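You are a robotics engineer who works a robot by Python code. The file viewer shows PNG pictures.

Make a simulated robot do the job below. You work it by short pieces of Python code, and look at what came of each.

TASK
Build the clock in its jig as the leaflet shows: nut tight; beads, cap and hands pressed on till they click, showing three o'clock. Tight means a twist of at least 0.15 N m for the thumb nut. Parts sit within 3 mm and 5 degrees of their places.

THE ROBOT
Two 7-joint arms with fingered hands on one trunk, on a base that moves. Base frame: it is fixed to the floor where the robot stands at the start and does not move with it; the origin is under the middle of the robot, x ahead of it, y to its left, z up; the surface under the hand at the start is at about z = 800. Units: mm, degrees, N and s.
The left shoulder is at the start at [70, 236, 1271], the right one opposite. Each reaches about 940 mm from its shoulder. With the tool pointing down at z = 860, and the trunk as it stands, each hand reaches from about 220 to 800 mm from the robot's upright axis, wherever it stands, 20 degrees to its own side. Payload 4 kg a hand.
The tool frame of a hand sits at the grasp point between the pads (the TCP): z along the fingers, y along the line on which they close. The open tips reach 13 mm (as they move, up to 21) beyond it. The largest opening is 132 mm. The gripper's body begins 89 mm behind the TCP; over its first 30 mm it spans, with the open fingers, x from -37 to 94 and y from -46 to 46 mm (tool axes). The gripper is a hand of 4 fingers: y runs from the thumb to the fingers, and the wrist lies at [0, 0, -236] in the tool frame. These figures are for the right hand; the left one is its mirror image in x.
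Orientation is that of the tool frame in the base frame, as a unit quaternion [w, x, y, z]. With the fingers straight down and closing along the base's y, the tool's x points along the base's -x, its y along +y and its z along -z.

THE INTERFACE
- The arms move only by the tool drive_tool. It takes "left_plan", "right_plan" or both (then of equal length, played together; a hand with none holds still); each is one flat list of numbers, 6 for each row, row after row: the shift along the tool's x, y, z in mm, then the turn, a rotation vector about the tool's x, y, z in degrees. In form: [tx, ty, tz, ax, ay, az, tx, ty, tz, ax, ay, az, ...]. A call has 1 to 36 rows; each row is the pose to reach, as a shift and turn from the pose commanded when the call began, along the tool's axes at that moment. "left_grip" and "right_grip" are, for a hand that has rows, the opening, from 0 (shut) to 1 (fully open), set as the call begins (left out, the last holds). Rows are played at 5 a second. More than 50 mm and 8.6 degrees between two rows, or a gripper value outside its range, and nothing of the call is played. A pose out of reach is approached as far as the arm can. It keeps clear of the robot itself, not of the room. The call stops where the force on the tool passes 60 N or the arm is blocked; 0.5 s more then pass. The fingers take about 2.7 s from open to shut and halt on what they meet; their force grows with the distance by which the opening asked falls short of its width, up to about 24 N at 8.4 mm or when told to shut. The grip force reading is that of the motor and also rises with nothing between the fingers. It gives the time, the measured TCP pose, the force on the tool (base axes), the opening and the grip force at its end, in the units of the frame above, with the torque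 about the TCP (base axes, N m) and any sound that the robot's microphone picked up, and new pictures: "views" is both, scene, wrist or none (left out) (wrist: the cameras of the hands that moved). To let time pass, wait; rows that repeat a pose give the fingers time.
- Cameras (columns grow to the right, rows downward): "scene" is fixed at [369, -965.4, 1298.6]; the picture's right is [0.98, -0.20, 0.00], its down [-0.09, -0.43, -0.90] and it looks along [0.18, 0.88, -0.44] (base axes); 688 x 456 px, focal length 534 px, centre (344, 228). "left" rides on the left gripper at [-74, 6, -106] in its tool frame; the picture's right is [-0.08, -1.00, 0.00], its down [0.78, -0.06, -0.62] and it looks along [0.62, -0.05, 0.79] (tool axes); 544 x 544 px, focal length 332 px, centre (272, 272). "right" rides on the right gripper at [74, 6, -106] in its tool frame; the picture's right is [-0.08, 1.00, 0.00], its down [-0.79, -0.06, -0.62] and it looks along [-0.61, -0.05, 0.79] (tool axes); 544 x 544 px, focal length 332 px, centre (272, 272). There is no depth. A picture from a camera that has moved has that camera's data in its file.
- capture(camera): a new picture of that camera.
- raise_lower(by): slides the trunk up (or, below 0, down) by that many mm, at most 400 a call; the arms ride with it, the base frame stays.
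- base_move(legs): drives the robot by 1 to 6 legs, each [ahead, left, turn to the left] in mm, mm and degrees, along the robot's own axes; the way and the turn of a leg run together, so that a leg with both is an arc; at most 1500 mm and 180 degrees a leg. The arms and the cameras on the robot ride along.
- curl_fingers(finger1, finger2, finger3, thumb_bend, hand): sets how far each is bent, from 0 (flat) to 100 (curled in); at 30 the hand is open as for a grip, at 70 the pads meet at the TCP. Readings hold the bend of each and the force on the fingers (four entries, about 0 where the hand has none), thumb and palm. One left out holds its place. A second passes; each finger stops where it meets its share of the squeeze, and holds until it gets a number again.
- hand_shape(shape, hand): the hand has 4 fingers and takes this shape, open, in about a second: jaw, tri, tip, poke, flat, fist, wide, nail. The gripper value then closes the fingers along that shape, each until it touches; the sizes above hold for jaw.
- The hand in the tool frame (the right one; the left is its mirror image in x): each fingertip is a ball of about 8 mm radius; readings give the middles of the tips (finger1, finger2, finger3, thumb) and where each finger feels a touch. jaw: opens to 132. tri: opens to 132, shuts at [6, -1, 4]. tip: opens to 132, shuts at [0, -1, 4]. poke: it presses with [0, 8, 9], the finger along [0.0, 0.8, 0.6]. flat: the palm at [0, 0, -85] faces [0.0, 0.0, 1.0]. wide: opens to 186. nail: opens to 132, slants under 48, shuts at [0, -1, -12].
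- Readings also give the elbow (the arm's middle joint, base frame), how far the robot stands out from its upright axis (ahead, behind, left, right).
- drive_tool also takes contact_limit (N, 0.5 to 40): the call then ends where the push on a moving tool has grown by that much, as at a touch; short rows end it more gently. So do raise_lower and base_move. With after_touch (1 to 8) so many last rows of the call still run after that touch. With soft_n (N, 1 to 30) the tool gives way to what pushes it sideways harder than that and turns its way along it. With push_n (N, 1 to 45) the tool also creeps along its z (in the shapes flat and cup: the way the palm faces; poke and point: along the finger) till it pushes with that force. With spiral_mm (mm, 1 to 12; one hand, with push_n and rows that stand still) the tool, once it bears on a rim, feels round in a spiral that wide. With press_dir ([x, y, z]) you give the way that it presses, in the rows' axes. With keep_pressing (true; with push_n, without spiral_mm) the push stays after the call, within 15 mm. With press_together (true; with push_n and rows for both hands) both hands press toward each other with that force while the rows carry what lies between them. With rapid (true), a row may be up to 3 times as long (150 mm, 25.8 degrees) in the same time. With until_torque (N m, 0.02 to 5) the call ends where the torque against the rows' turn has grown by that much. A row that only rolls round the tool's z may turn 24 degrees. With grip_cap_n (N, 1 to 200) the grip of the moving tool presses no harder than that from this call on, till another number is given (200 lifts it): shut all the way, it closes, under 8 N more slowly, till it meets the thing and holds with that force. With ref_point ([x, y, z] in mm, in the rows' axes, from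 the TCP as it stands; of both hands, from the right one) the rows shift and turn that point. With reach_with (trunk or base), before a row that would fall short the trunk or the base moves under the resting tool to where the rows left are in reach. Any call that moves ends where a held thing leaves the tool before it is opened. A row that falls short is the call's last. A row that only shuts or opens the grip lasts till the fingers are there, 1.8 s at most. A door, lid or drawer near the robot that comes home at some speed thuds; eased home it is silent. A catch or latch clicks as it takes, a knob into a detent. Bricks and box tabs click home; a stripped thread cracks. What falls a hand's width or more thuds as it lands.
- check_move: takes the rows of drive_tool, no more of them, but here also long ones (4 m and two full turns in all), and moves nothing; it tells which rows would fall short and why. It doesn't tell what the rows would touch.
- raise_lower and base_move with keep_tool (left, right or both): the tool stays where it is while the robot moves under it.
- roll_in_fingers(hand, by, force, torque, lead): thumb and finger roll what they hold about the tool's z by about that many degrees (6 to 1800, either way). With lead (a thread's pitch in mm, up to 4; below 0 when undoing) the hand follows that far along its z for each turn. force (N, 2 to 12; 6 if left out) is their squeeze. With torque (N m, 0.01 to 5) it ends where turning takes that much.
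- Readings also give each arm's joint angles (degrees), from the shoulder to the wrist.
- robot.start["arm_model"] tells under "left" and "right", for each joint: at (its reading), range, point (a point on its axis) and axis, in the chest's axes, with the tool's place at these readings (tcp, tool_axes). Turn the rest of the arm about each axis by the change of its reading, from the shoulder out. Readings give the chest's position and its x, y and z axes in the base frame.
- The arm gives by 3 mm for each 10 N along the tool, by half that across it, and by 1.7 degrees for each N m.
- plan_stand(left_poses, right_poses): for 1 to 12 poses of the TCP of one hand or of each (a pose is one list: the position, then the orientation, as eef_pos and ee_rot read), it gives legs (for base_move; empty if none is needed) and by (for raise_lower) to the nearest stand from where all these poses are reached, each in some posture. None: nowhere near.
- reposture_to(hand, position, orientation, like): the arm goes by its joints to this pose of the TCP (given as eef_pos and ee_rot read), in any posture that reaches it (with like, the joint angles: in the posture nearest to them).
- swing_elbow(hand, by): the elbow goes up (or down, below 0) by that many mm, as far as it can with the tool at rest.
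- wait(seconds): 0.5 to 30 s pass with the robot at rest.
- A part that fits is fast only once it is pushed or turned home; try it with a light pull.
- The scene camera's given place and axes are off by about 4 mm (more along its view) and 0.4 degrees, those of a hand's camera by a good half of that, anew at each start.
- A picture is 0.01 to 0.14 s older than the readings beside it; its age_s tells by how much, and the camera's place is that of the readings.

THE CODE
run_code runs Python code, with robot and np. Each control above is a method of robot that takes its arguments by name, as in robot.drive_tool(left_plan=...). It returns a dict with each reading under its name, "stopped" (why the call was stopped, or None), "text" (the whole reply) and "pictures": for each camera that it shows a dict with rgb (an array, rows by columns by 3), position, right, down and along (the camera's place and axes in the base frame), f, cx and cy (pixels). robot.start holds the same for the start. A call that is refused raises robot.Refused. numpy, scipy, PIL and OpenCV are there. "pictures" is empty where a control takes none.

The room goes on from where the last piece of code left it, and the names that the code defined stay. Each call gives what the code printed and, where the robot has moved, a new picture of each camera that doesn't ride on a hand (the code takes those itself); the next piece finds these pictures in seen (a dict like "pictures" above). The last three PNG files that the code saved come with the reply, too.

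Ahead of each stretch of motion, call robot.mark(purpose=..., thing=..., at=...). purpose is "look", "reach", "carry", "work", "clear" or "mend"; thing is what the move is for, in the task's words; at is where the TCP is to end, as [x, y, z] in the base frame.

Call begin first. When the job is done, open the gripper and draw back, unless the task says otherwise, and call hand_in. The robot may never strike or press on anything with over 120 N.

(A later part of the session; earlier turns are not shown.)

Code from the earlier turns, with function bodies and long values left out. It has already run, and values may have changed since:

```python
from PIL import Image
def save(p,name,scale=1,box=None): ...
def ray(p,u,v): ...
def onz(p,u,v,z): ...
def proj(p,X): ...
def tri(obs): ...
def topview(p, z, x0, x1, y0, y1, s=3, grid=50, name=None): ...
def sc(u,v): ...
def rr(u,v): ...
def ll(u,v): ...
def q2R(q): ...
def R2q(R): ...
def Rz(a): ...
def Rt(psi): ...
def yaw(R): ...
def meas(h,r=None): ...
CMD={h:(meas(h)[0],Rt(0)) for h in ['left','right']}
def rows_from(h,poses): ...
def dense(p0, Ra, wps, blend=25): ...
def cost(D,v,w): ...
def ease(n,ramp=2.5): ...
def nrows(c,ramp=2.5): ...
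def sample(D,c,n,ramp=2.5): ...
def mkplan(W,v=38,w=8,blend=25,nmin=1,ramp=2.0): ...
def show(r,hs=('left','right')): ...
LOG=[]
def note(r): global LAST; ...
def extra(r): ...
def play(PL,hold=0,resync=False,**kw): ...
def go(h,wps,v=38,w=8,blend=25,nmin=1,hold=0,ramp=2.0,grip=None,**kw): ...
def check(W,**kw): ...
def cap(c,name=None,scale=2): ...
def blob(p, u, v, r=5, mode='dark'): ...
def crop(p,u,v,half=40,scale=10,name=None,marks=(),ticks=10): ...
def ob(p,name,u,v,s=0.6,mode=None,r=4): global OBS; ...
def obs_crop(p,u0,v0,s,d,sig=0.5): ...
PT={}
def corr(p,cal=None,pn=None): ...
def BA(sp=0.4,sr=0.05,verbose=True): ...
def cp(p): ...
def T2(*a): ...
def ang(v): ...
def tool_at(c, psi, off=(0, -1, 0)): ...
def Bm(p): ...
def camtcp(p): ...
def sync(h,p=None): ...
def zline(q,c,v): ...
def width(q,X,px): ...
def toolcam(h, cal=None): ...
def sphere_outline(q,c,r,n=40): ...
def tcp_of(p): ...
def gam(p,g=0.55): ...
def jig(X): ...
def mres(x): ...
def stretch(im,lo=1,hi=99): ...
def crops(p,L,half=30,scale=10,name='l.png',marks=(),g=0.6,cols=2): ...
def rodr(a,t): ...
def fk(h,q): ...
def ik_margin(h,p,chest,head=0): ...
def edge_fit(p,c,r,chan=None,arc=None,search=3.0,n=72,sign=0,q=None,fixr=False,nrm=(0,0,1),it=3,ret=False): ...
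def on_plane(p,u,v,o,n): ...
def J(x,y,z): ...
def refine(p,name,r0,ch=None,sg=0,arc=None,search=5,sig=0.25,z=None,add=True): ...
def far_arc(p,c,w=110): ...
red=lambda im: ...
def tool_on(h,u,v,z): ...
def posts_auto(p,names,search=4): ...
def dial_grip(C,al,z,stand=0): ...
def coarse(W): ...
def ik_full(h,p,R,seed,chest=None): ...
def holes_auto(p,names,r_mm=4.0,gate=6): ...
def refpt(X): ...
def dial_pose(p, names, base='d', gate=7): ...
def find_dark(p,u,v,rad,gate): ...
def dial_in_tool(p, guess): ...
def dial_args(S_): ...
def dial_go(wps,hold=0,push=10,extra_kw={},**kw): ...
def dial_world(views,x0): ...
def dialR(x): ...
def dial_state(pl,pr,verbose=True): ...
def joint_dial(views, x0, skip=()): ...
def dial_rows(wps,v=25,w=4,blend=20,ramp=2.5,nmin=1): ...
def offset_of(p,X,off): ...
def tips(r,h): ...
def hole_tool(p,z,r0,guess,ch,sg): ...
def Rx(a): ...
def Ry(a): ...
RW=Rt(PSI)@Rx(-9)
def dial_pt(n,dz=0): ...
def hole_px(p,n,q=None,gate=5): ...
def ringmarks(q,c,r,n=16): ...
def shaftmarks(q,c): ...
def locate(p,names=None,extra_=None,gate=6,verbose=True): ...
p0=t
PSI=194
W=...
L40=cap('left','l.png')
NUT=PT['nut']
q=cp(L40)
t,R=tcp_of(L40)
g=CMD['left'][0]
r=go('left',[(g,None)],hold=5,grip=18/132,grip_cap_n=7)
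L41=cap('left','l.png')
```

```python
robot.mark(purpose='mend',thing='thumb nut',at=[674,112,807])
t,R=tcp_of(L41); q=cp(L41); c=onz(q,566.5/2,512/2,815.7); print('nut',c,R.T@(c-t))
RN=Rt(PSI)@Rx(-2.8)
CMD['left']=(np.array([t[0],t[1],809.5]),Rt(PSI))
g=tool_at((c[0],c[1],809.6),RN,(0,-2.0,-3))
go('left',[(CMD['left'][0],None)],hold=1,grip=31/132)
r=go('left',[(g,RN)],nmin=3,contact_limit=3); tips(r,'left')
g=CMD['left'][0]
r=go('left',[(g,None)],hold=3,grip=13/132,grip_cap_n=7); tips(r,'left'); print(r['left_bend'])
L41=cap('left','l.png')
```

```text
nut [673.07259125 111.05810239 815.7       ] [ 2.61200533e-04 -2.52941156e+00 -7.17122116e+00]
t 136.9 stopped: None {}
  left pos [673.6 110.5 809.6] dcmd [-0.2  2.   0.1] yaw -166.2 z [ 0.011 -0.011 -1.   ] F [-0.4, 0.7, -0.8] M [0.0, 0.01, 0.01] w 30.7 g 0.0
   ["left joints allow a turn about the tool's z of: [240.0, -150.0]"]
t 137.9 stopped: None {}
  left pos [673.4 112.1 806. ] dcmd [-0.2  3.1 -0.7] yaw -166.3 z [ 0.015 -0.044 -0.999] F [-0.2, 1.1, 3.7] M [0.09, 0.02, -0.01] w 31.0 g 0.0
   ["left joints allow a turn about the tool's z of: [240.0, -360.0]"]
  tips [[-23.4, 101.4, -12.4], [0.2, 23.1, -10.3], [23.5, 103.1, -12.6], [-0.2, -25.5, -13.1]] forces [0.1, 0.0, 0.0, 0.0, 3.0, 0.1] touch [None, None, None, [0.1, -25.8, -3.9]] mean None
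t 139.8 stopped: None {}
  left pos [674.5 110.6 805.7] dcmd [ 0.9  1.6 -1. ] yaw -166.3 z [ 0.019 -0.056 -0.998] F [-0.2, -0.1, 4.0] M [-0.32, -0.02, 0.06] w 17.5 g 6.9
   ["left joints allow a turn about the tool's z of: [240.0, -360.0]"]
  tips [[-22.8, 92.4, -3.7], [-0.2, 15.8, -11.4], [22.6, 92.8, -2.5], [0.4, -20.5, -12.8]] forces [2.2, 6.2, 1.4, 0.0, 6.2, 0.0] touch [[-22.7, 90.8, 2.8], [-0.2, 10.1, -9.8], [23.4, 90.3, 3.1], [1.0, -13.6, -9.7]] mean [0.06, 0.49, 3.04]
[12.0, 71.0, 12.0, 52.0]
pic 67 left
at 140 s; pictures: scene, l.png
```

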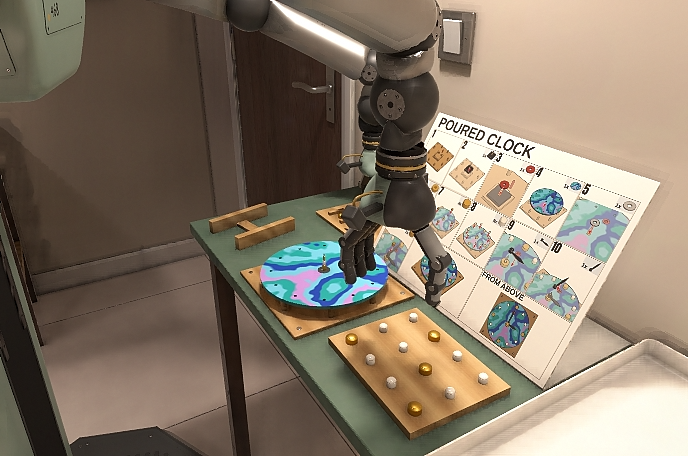

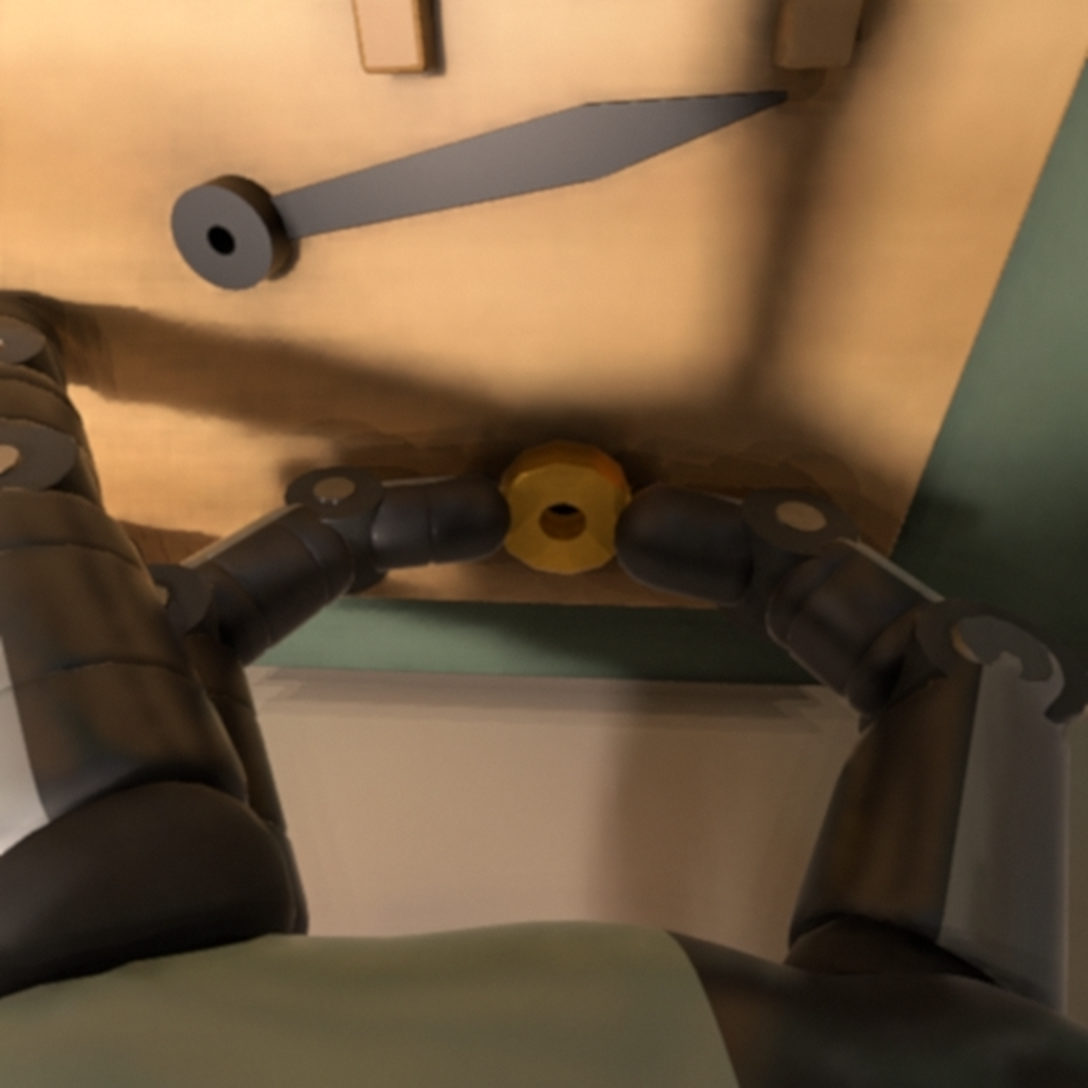

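```python
ob(L41,'mh',221/2,240/2,0.4); ob(L41,'mt',788/2,96/2,0.5)
BA(sp=0.6,sr=0.06,verbose=False)
t,R=tcp_of(L41); c=onz(cp(L41),562.5/2,521/2,815.7); nut_tool=R.T@(c-t); nut_ax=R.T@np.array([0,0,-1.]); print(nut_tool,nut_ax)
CMD['left']=(t,CMD['left'][1])
robot.mark(purpose='carry',thing='thumb nut',at=[505,-175,840])
r=play({'left':[(t+[0,0,z],CMD['left'][1]) for z in (4,12,22,32)]}); tips(r,'left'); print(r['left_bend'])
L42=cap('left','l.png')
a=crop(gam(L41),282,255,40,7);b=crop(gam(L42),282,255,40,7); Image.fromarray(np.hstack([a,b])).save('r.png')
```

```text
left [-1.5   2.55  0.09 -0.41 -0.1   0.05] sd [0.26 0.32 0.35 0.05 0.05 0.05]
right [ 0.23  2.44  2.62 -0.08  0.13 -0.1 ] sd [0.46 0.47 0.47 0.06 0.06 0.06]
scene [ 4.99 -0.74  0.34  0.26  0.09 -0.02] sd [1.84 2.02 1.88 0.11 0.1  0.1 ]
cost 283.2 n 512
big [(27, 'sFL', array([1.5, 0.3])), (29, 'tB', array([-1.4,  0.4])), (41, 'wNL', array([-2.4, -0. ]))]
[ 1.36102601e-03 -1.75365216e+00 -1.01640763e+01] [-0.00278778 -0.0620948   0.99806636]
t 141.2 stopped: None {}
  left pos [672.6 111.8 836.1] dcmd [-1.7  2.4 -1.6] yaw -166.5 z [ 0.016 -0.05  -0.999] F [0.9, -0.6, 0.2] M [0.01, 0.0, 0.01] w 16.9 g 7.5
   ["left joints allow a turn about the tool's z of: [240.0, -150.0]"]
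  tips [[-22.2, 79.6, 3.1], [-0.2, 15.8, -11.4], [23.2, 88.2, -0.9], [0.4, -20.5, -12.8]] forces [0.0, 5.3, 0.0, 0.1, 5.4, 0.1] touch [None, [-0.1, 10.1, -8.9], None, [0.9, -13.2, -9.8]] mean None
[25.0, 71.0, 16.0, 52.0]
pic 68 left
at 141 s; pictures: scene, l.png, r.png
```

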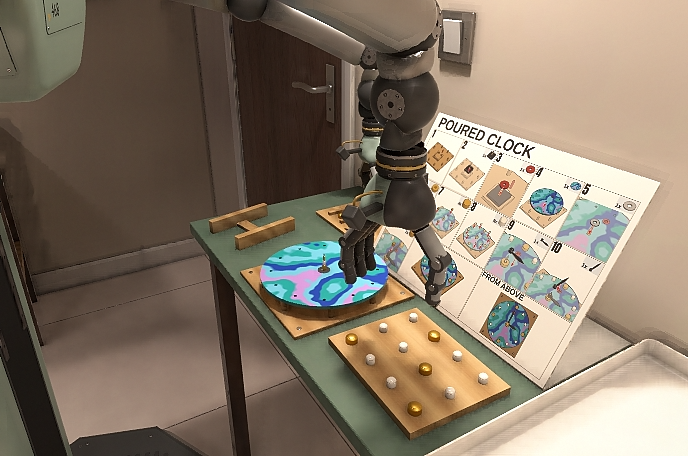

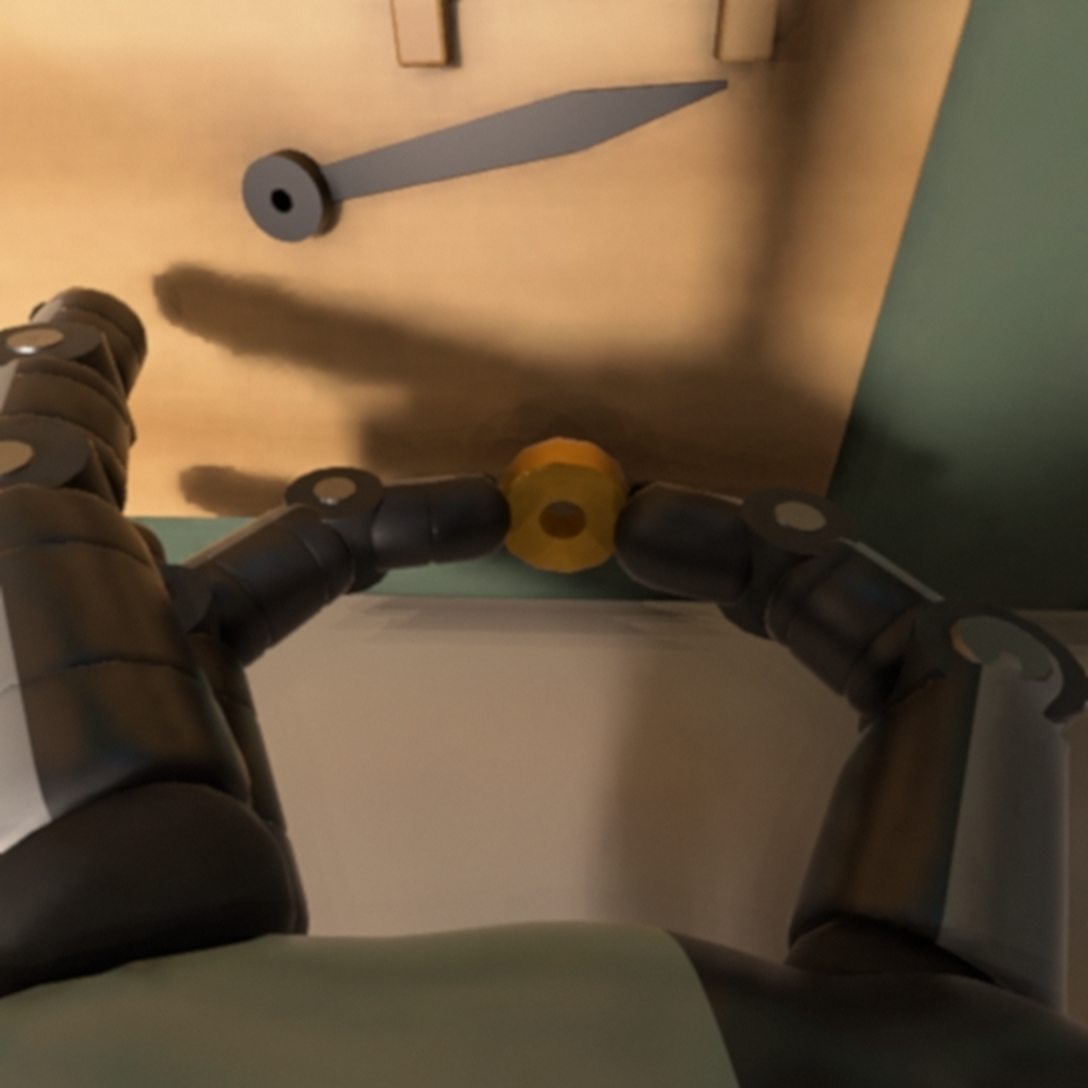

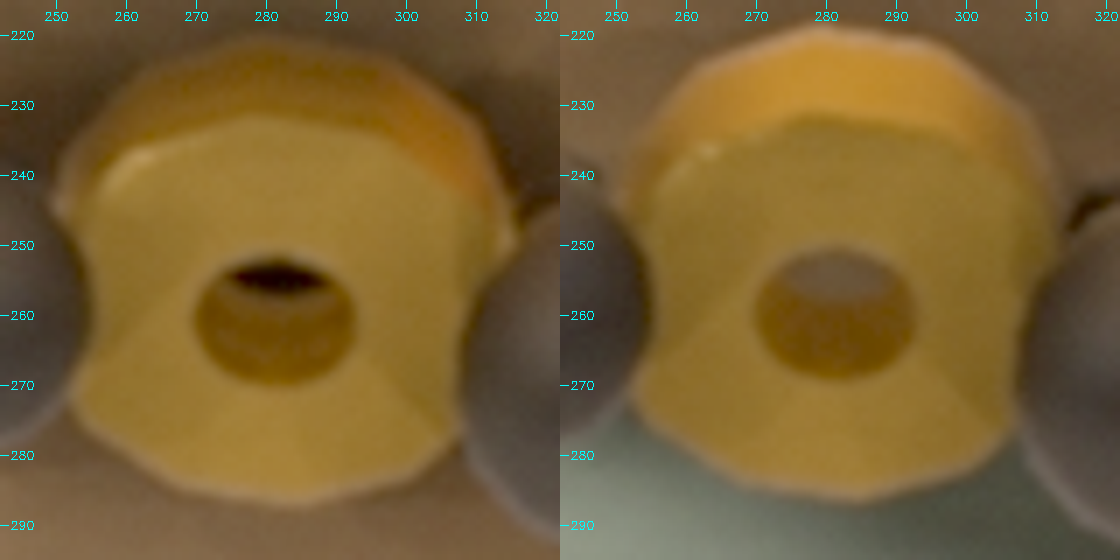

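```python
nut_top=tool_on('left',281.4,259.6,-9.7); nut_bot=nut_top+nut_ax*7.8; print(nut_top,nut_bot)
RN=Rt(PSI)@Rx(-3.3)
SH=np.array([505.1,-175.45,865.0])
g=tool_at((SH[0],SH[1],870),RN,nut_bot)
W={'left':[(J(235,205,872),RN),(J(150,165,908),RN),(J(70,95,908),RN),(g+[0,0,25],RN),(g,RN)]}
check(W,v=30)
r=play(mkplan(W,v=30,blend=30)); tips(r,'left'); print(r['left_joint angles'])
L43=cap('left','l.png')
t,R=locate(L43); print(t+R@nut_bot,R@nut_ax)
crops(L43,[(283,238)],50,11,'r.png',marks=shaftmarks(cp(L43),SH),cols=1,g=0.6)
```

```text
[-0.06704627 -1.81223121 -9.7       ] [-0.08879097 -2.29657067 -1.91508237]
15 rows: every row is in reach
left fingertips at the last pose, as now bent (base frame): [[500.0, -258.0, 868.0], [507.0, -189.0, 879.0], [546.0, -254.0, 873.0], [498.0, -154.0, 878.0]]
t 145.3 stopped: None {}
  left pos [ 502.  -174.1  866.5] dcmd [-3.8  3.7 -1.7] yaw -166.3 z [ 0.017 -0.056 -0.998] F [-0.2, -0.1, -1.2] M [-0.01, -0.04, 0.03] w 16.9 g 6.7
   ["left joints allow a turn about the tool's z of: [290.0, -80.0]"]
  tips [[-23.2, 78.9, 2.6], [-0.6, 14.8, -11.3], [23.2, 88.2, -0.9], [0.4, -20.5, -12.8]] forces [0.0, 5.0, 0.1, 0.0, 5.0, 0.0] touch [None, [0.5, 10.3, -8.9], None, [0.2, -12.6, -10.4]] mean None
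[81.3, 0.2, -106.1, 79.9, -69.1, -6.3, 93.3]
pic 69 left
locate 69 [-1.31  0.28 -0.68  0.02 -0.03  0.08] res {'1': 0.0, '3': 0.1, '4': 0.1, '8': 0.0, '9': 0.0, '11': 0.1, '12': 0.1}
[ 502.05684573 -171.94447818  868.5719612 ] [-0.00392862  0.00214159 -0.99998999]
at 145 s; pictures: scene, l.png, r.png
```

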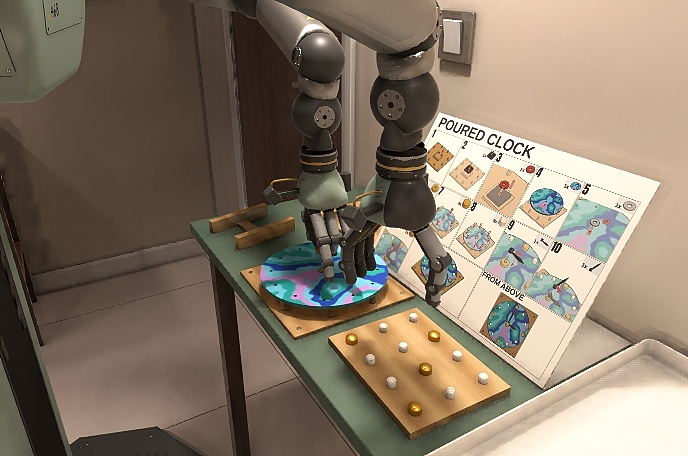

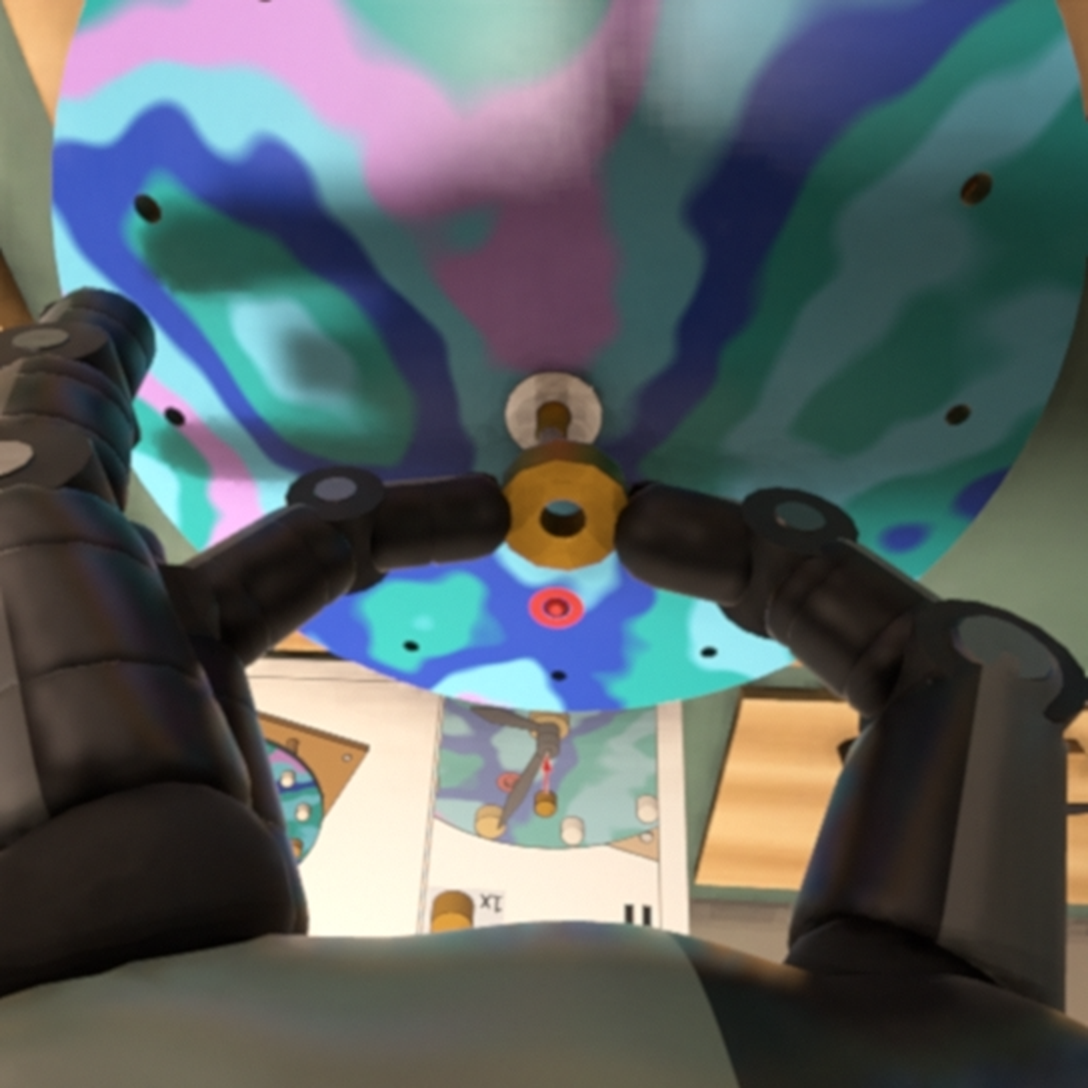

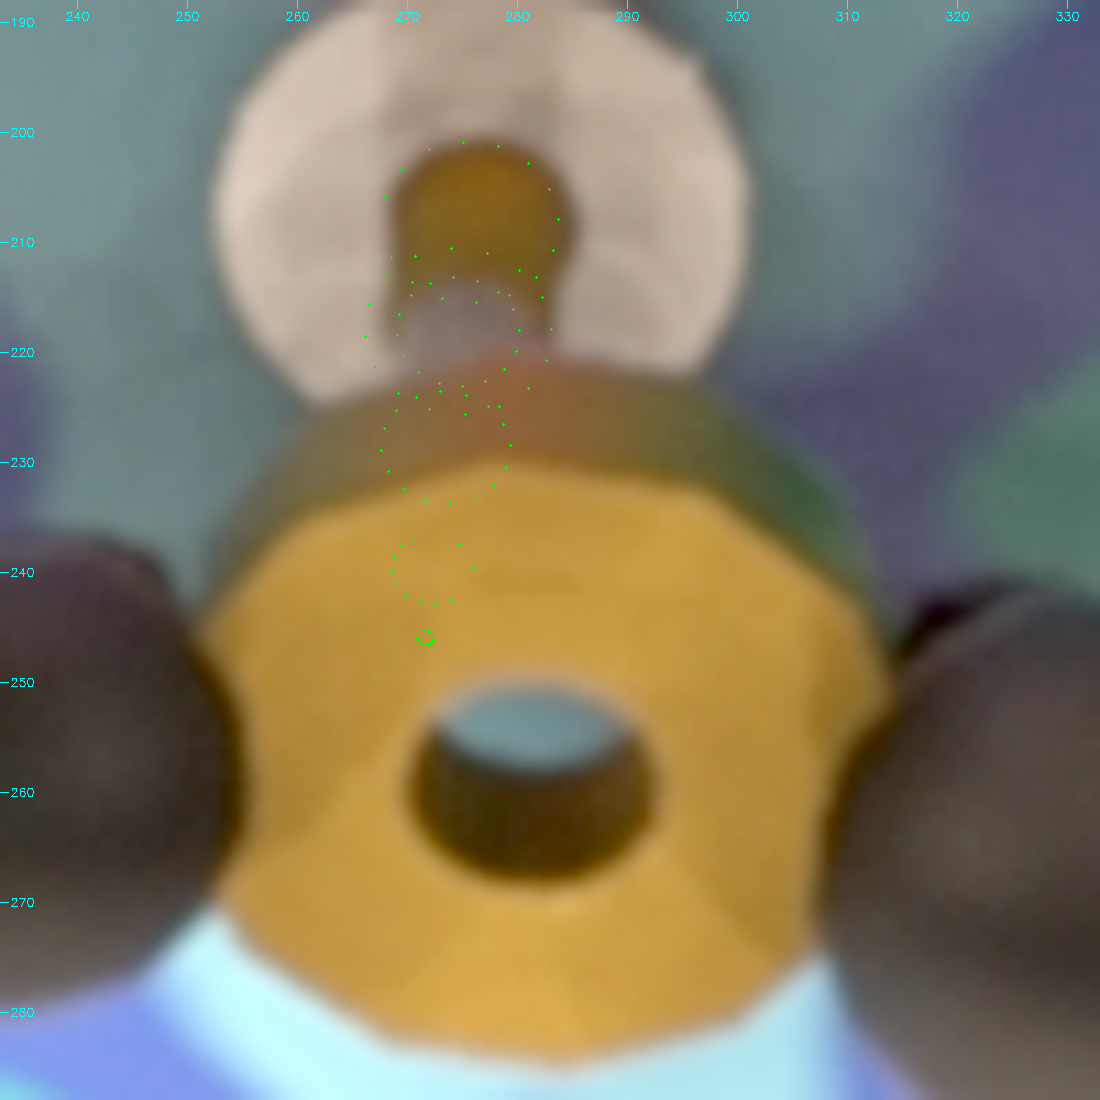

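```python
import inspect
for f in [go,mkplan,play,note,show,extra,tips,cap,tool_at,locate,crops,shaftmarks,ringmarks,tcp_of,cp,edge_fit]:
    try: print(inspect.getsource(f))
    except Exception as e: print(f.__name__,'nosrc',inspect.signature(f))
print(CMD)
t,R=locate(L43); print(t,R, t+R@nut_bot, SH)
```

```text
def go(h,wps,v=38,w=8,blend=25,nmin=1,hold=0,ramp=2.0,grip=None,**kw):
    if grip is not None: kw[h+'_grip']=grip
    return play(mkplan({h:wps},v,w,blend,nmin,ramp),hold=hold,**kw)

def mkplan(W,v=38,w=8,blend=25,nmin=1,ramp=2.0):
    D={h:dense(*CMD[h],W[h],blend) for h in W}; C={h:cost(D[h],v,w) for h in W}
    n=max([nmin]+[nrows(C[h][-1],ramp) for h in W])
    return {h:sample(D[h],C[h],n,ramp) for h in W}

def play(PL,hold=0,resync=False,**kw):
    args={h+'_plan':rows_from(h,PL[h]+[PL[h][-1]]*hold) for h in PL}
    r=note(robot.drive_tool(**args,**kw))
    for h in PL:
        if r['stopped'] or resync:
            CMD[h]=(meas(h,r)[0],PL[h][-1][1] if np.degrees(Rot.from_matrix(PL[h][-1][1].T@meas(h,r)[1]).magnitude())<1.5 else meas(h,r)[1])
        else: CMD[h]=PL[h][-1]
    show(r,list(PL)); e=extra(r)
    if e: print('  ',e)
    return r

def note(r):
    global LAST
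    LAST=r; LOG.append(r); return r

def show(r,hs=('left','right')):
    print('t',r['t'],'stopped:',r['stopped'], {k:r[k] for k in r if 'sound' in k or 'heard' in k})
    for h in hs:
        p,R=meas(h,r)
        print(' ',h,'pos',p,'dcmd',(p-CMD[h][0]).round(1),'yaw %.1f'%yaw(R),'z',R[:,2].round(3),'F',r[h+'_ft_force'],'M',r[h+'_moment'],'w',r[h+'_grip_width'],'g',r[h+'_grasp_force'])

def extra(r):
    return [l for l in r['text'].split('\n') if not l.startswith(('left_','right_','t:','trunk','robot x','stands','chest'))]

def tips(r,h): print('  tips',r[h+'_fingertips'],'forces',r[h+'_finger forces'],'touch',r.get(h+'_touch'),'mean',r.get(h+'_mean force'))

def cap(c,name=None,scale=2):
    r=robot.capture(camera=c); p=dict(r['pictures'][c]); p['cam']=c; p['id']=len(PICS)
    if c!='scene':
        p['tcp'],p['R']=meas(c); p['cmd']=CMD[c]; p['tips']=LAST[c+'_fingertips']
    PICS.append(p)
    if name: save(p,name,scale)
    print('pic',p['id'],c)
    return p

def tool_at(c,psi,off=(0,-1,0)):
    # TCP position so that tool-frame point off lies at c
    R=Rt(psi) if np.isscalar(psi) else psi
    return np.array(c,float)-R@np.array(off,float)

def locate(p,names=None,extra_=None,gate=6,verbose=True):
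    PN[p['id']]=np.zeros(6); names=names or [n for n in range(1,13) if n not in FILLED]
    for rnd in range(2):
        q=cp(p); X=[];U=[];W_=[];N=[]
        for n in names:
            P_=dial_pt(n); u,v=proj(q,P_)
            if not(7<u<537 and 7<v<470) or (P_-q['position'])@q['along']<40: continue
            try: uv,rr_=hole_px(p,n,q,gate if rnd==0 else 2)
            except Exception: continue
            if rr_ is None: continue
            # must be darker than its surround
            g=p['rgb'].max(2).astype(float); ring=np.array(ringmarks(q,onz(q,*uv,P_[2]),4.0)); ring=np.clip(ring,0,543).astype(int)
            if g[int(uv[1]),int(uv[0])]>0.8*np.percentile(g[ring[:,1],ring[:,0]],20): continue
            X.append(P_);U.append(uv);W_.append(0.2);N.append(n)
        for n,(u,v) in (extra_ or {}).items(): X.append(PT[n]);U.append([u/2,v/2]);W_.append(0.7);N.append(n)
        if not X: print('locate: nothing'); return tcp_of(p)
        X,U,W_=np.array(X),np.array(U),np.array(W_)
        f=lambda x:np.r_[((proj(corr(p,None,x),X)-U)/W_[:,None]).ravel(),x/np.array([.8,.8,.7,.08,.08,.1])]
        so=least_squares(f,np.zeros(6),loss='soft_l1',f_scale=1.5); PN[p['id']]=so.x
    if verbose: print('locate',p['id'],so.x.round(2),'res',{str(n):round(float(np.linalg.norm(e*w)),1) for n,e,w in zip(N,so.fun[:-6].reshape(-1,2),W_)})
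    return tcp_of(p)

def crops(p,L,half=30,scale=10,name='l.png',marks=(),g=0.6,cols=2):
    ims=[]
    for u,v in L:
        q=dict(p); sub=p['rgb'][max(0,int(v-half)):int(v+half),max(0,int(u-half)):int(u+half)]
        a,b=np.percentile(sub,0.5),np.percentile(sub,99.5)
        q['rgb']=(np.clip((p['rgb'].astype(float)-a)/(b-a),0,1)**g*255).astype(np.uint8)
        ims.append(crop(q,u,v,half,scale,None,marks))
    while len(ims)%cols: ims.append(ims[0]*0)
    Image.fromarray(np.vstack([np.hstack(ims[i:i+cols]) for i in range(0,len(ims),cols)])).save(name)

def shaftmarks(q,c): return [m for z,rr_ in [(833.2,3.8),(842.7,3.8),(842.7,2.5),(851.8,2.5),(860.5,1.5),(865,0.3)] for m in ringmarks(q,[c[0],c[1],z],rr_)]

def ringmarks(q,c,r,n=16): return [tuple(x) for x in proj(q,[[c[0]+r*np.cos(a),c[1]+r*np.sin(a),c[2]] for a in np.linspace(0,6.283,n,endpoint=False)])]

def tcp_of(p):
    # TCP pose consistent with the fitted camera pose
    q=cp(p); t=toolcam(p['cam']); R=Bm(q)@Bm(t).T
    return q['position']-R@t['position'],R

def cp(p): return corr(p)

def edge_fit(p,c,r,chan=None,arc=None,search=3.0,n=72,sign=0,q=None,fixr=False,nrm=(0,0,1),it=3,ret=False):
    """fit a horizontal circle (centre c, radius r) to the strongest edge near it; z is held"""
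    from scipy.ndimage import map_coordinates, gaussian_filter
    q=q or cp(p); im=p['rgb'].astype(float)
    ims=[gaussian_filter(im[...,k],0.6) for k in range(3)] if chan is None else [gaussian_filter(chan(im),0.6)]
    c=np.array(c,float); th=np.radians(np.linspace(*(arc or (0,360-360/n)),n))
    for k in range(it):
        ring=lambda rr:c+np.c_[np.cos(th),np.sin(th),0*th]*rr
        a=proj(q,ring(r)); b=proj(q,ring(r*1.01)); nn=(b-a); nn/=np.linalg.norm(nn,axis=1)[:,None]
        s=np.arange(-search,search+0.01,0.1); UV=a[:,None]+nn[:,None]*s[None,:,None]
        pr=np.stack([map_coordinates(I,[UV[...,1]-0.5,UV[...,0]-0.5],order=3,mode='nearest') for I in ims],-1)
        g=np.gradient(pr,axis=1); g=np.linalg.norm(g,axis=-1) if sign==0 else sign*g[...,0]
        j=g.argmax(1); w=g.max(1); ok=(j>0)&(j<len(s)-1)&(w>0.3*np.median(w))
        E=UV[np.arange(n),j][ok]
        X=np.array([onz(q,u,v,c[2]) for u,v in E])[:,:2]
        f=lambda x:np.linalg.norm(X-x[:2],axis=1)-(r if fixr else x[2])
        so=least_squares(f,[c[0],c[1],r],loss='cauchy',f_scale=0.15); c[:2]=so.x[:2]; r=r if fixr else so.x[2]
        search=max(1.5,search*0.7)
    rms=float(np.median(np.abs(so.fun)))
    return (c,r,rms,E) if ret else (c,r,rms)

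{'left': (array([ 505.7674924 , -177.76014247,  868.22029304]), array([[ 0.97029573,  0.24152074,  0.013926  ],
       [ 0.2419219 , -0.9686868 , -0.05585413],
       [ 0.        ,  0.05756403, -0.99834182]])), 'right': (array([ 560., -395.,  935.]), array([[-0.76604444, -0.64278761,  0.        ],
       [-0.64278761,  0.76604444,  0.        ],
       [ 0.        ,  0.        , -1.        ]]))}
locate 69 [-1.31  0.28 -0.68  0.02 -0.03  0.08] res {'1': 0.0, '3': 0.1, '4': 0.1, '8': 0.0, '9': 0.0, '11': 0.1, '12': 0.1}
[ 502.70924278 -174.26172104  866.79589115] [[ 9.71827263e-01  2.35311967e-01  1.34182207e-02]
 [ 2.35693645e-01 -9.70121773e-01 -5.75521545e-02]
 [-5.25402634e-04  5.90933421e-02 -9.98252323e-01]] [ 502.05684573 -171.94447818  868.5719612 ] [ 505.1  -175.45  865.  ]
at 145 s; pictures: none, as the robot has not moved
```

```python
CMD['left']=(t,CMD['left'][1])
S0=np.array([505.0,-175.1])
d=np.r_[S0-(t+R@nut_bot)[:2],0]; print(d)
zb=(t+R@nut_bot)[2]
robot.mark(purpose='carry',thing='thumb nut',at=list(map(float,t+d+[0,0,842.7-zb])))
r=go('left',[(t+d+[0,0,-1.5],None),(t+d+[0,0,854-zb],None)],v=5,blend=1.5,contact_limit=3)
L44=cap('left','l.png'); t,R=locate(L44); print(t+R@nut_bot, t+R@nut_top); tips(r,'left')
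q=cp(L44); u,v=proj(q,t+R@nut_top)
crops(L44,[(u,v)],45,12,'s.png',marks=shaftmarks(q,S0)[-48:]+ringmarks(q,t+R@nut_top,4.15),cols=1)
```

```text
[ 2.94315427 -3.15552182  0.        ]
t 146.8 stopped: None {}
  left pos [ 505.5 -175.7  852.5] dcmd [-0.2  1.7  0.3] yaw -166.3 z [ 0.015 -0.055 -0.998] F [-0.1, 0.4, -0.9] M [0.02, 0.03, -0.02] w 16.9 g 6.6
   ["left joints allow a turn about the tool's z of: [290.0, -90.0]"]
pic 70 left
locate 70 [-0.5   0.27  0.93  0.1  -0.03  0.17] res {'1': 0.1, '3': 0.0, '4': 0.1, '8': 0.1, '9': 0.0, '11': 0.1, '12': 0.1}
[ 505.95985701 -175.35360737  853.97303521] [ 505.99110814 -175.37874486  861.7729321 ]
  tips [[-23.2, 78.9, 2.6], [-0.6, 14.8, -11.3], [23.2, 88.2, -0.9], [0.4, -20.5, -12.8]] forces [0.0, 4.9, 0.0, 0.0, 5.0, 0.0] touch [None, [-0.4, 10.3, -9.4], None, [0.4, -12.9, -9.8]] mean None
at 147 s; pictures: scene, l.png, s.png
```

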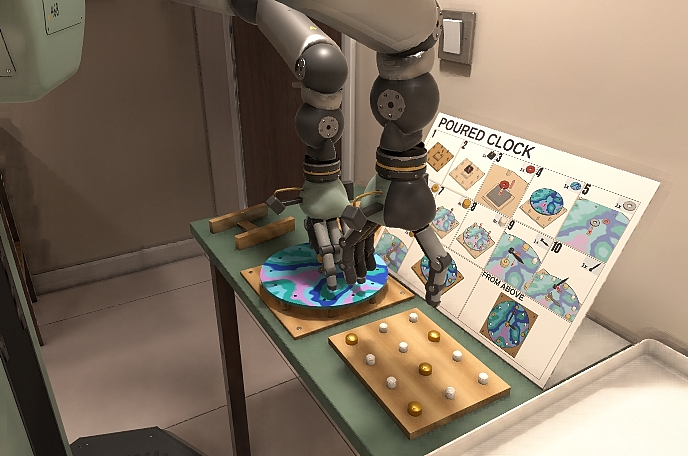

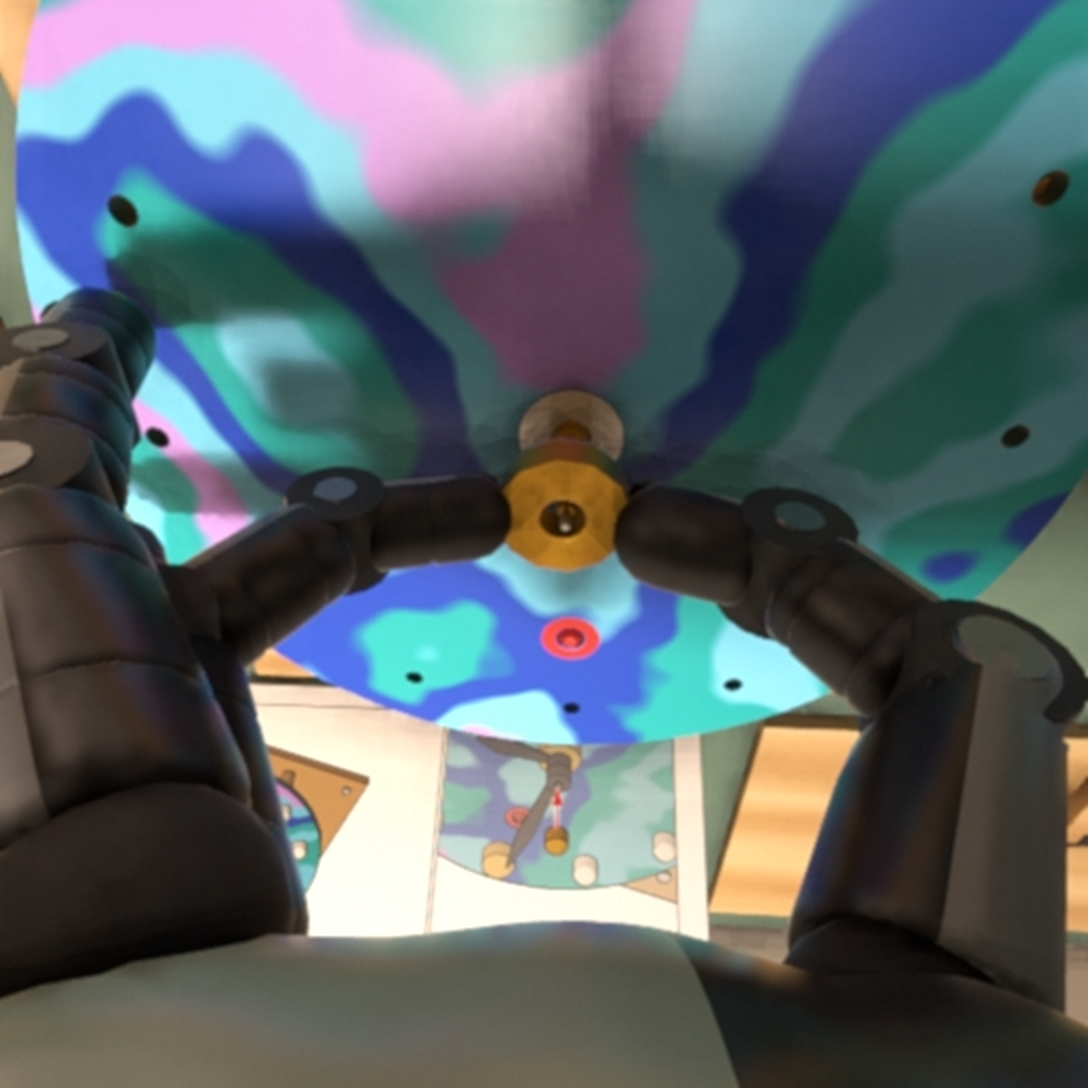

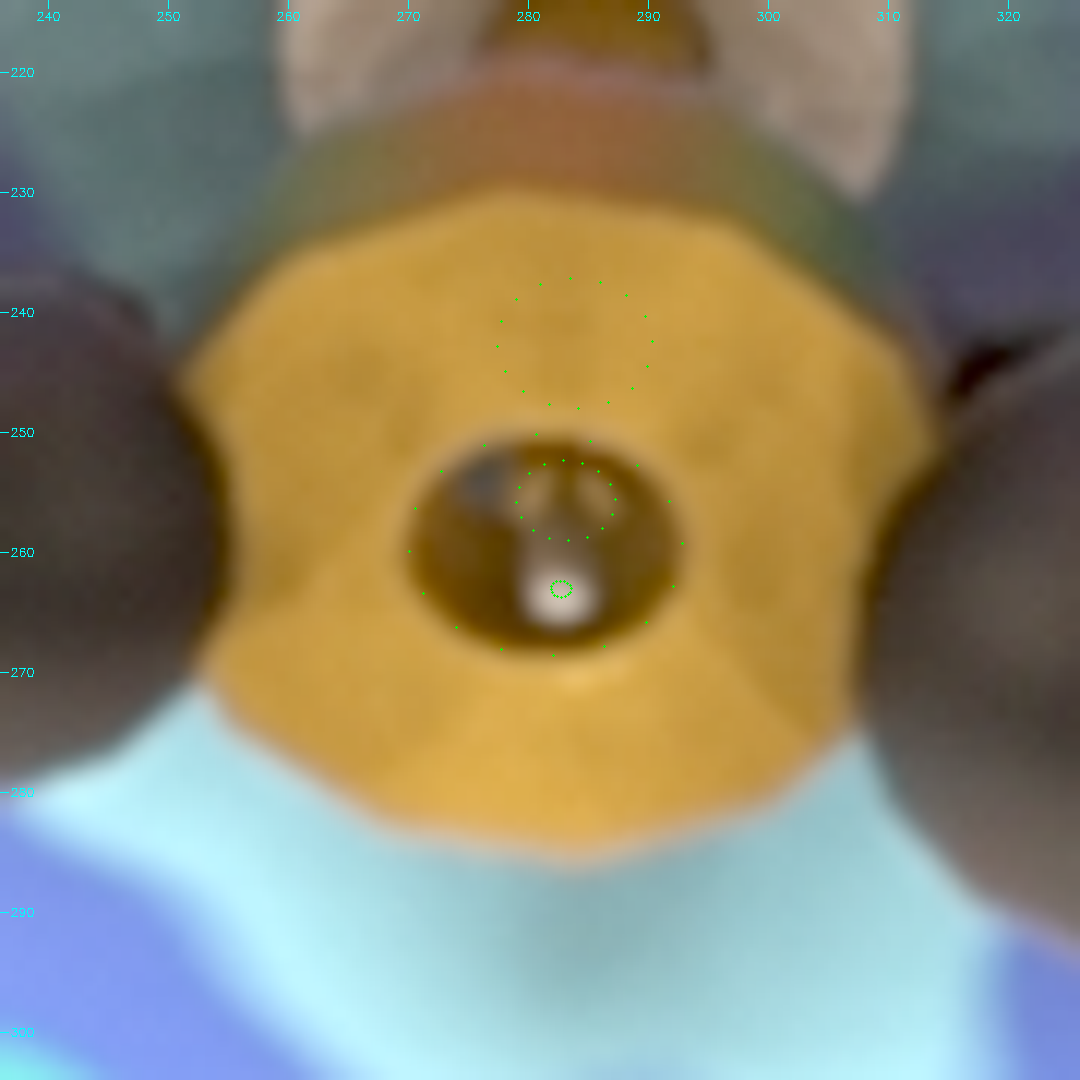

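```python
CMD['left']=(t,CMD['left'][1])
d=np.r_[np.array([505.1,-175.15])-(t+R@nut_bot)[:2],0]; print(d)
zb=(t+R@nut_bot)[2]
r=go('left',[(t+d+[0,0,-3],None),(t+d+[0,0,841.0-zb],None)],v=2.5,blend=1.5,contact_limit=3,hold=2)
L45=cap('left','l.png'); t,R=locate(L45); print(t+R@nut_bot, t+R@nut_top); tips(r,'left')
q=cp(L45); u,v=proj(q,t+R@nut_top)
crops(L45,[(u,v)],45,12,'s.png',marks=shaftmarks(q,S0)[-48:]+ringmarks(q,t+R@nut_top,4.15),cols=1)
```

```text
[-0.85985701  0.20360737  0.        ]
t 148.9 stopped: None {}
  left pos [ 506.  -176.6  839.2] dcmd [ 0.2  0.9 -0. ] yaw -166.3 z [ 0.015 -0.055 -0.998] F [0.3, -0.3, -0.1] M [-0.01, -0.01, -0.01] w 16.9 g 7.5
   ["left joints allow a turn about the tool's z of: [290.0, -90.0]"]
pic 71 left
locate 71 [0.37 1.22 0.71 0.06 0.12 0.1 ] res {'1': 0.1, '2': 11.6, '4': 0.2, '9': 0.1, '11': 0.1, '12': 0.0}
[ 504.58851073 -175.46396601  841.13607275] [ 504.62384071 -175.48855362  848.93595398]
  tips [[-23.2, 78.9, 2.6], [-0.6, 14.8, -11.3], [23.2, 88.2, -0.9], [0.4, -20.5, -12.8]] forces [0.0, 5.0, 0.0, 0.0, 5.0, 0.0] touch [None, [0.4, 10.4, -9.1], None, [0.9, -12.6, -9.1]] mean [-0.07, 0.19, -0.08]
at 149 s; pictures: scene, l.png, s.png
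```

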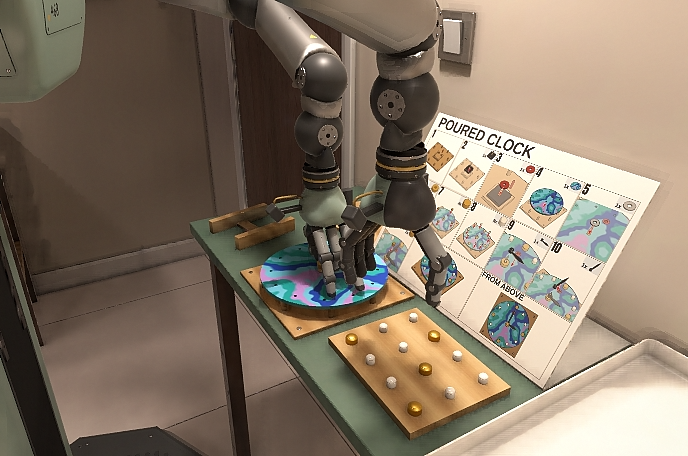

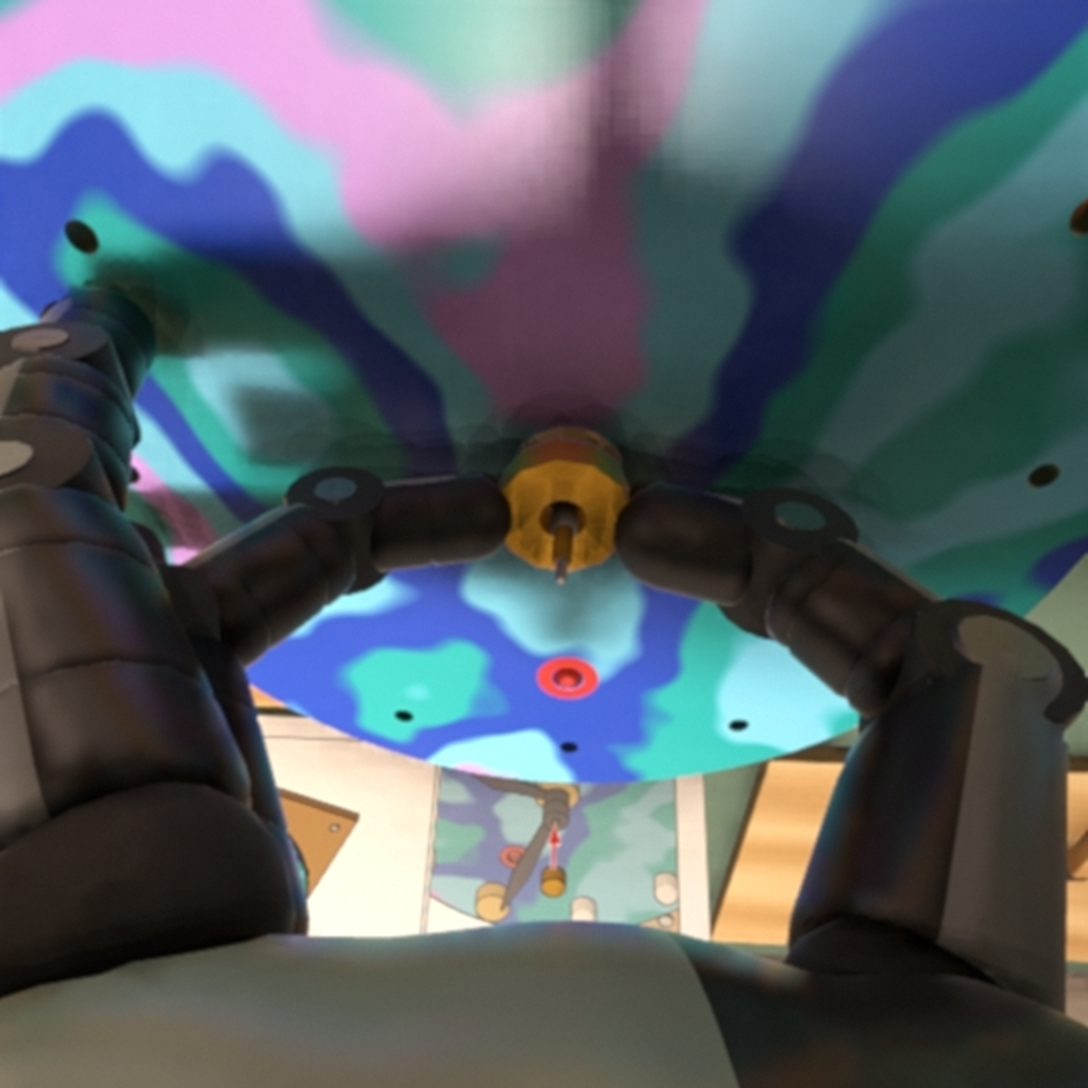

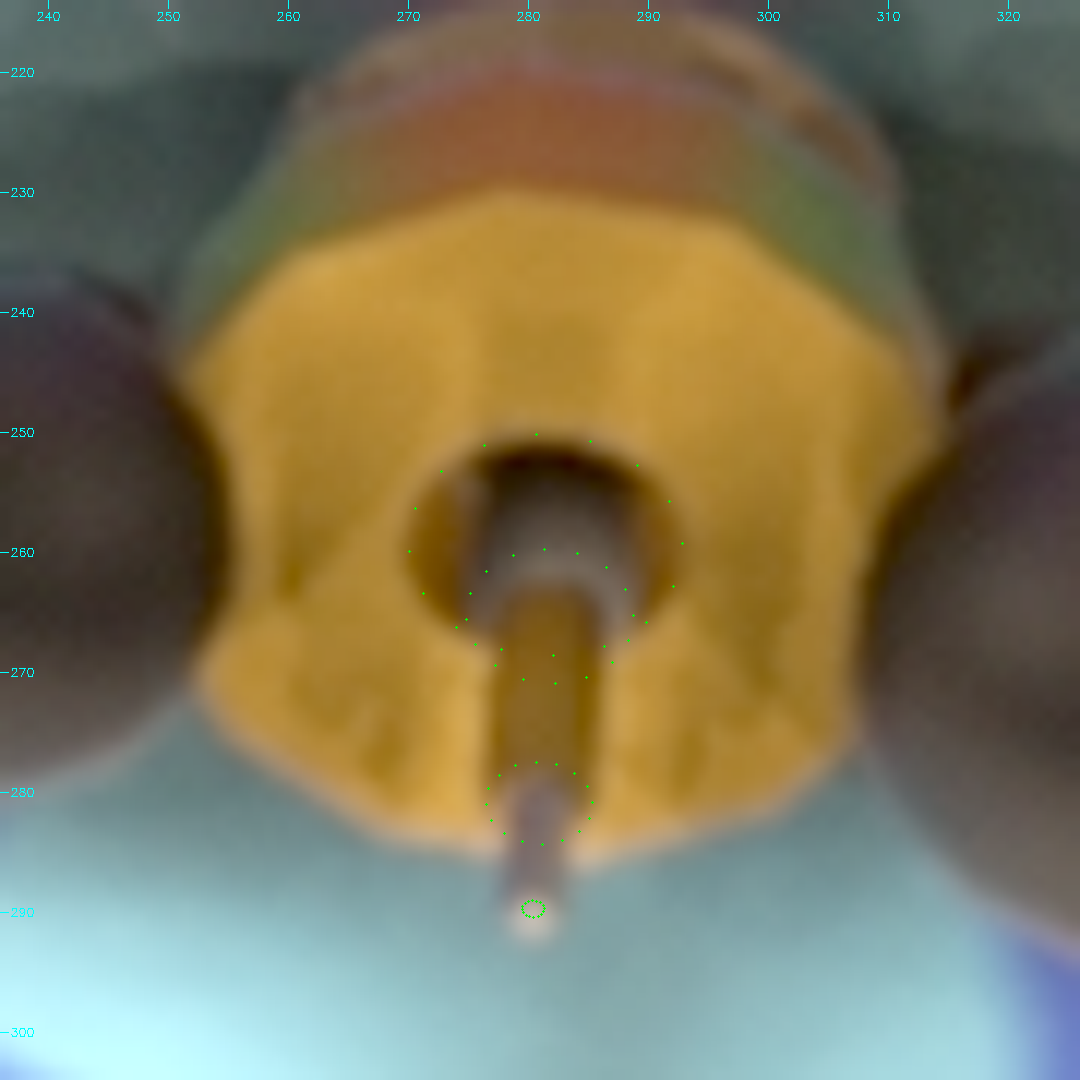

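```python
CMD['left']=(t,CMD['left'][1])
r=go('left',[(t+[0.15,0.1,-6],None)],v=1.2,contact_limit=2.5,hold=2); tips(r,'left')
L46=cap('left','l.png'); t,R=locate(L46,names=[1,3,4,8,9,11,12]); print(t+R@nut_bot, t+R@nut_top)
q=cp(L46); u,v=proj(q,t+R@nut_top)
crops(L46,[(u,v)],45,12,'s.png',marks=shaftmarks(q,S0)[-48:]+ringmarks(q,t+R@nut_top,4.15),cols=1)
print(r['text'])
```

```text
t 150.5 stopped: stopped in row 5 (left hand): the force on the tool changed by as much as was asked; the commanded pose now lies on the row's line, as far along as the tool got {}
  left pos [ 505.8 -177.1  837.3] dcmd [0. 0. 0.] yaw -166.3 z [ 0.013 -0.057 -0.998] F [-1.5, -0.3, 0.9] M [0.0, 0.0, -0.01] w 17.3 g 5.0
   ["left joints allow a turn about the tool's z of: [290.0, -90.0]", "stopped in row 5 (left hand): the force on the tool changed by as much as was asked; the commanded pose now lies on the row's line, as far along as the tool got"]
  tips [[-22.5, 84.5, 1.2], [-0.6, 14.8, -11.3], [23.3, 89.4, -1.9], [0.4, -20.5, -12.8]] forces [0.0, 3.7, 0.0, 0.0, 3.6, 0.0] touch [None, [0.5, 10.2, -8.0], None, [-0.2, -12.9, -9.3]] mean None
pic 72 left
locate 72 [-0.42  0.98  0.52 -0.02 -0.06  0.21] res {'1': 0.0, '3': 0.3, '4': 0.1, '9': 0.1, '11': 0.0, '12': 0.1}
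[ 504.96354308 -175.13982895  839.63795558] [ 505.00110819 -175.15834294  847.43784315]
t: 150.5
left_eef_pos: [505.8, -177.1, 837.3]
left_ee_rot: [0.029, 0.992, 0.119, 0.003]
left_ft_force: [-1.5, -0.3, 0.9]
left_moment: [0.0, 0.0, -0.01]
left_grip_width: 17.3
left_grasp_force: 5.0
left_shape: nail
left_bend: [20.0, 71.0, 13.0, 52.0]
left_finger forces: [0.0, 3.7, 0.0, 0.0, 3.6, 0.0]
left_fingertips: [[-22.5, 84.5, 1.2], [-0.6, 14.8, -11.3], [23.3, 89.4, -1.9], [0.4, -20.5, -12.8]]
left_touch: [-, [0.5, 10.2, -8.0], -, [-0.2, -12.9, -9.3]]
left_joint angles: [78.4, -1.3, -107.9, 75.3, -66.6, -7.1, 90.5]
left_elbow: [427.2, 98.7, 1251.9]
right_eef_pos: [562.1, -394.9, 935.4]
right_ee_rot: [-0.003, -0.344, 0.939, -0.002]
right_ft_force: [-0.4, 0.5, 0.4]
right_moment: [0.0, -0.04, 0.01]
right_grip_width: 91.7
right_grasp_force: 0.1
right_shape: jaw
right_bend: [42.0, 42.0, 42.0, 42.0]
right_finger forces: [0.0, 0.0, 0.1, 0.0, 0.0, 0.0]
right_fingertips: [[23.0, 54.0, 4.6], [-0.4, 54.1, 5.5], [-22.6, 54.5, 5.0], [0.3, -56.3, 3.2]]
right_joint angles: [95.7, 45.8, -113.5, 94.8, -70.6, 2.1, 8.3]
right_elbow: [352.1, -563.1, 1345.8]
left joints allow a turn about the tool's z of: [290.0, -90.0]
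trunk travel left (down, up): [-810.0, 130.0]
robot x, y, heading: [19.9, -102.2, 0.2]
stands out: [600.0, 288.0, 297.0, 548.0]
chest position: [24.9, -101.2, 1331.1]
chest axes: [[1.0, 0.0001, -0.0039], [-0.0001, 1.0, 0.0015], [0.0039, -0.0015, 1.0]]
stopped in row 5 (left hand): the force on the tool changed by as much as was asked; the commanded pose now lies on the row's line, as far along as the tool got
at 150 s; pictures: scene, l.png, s.png
```

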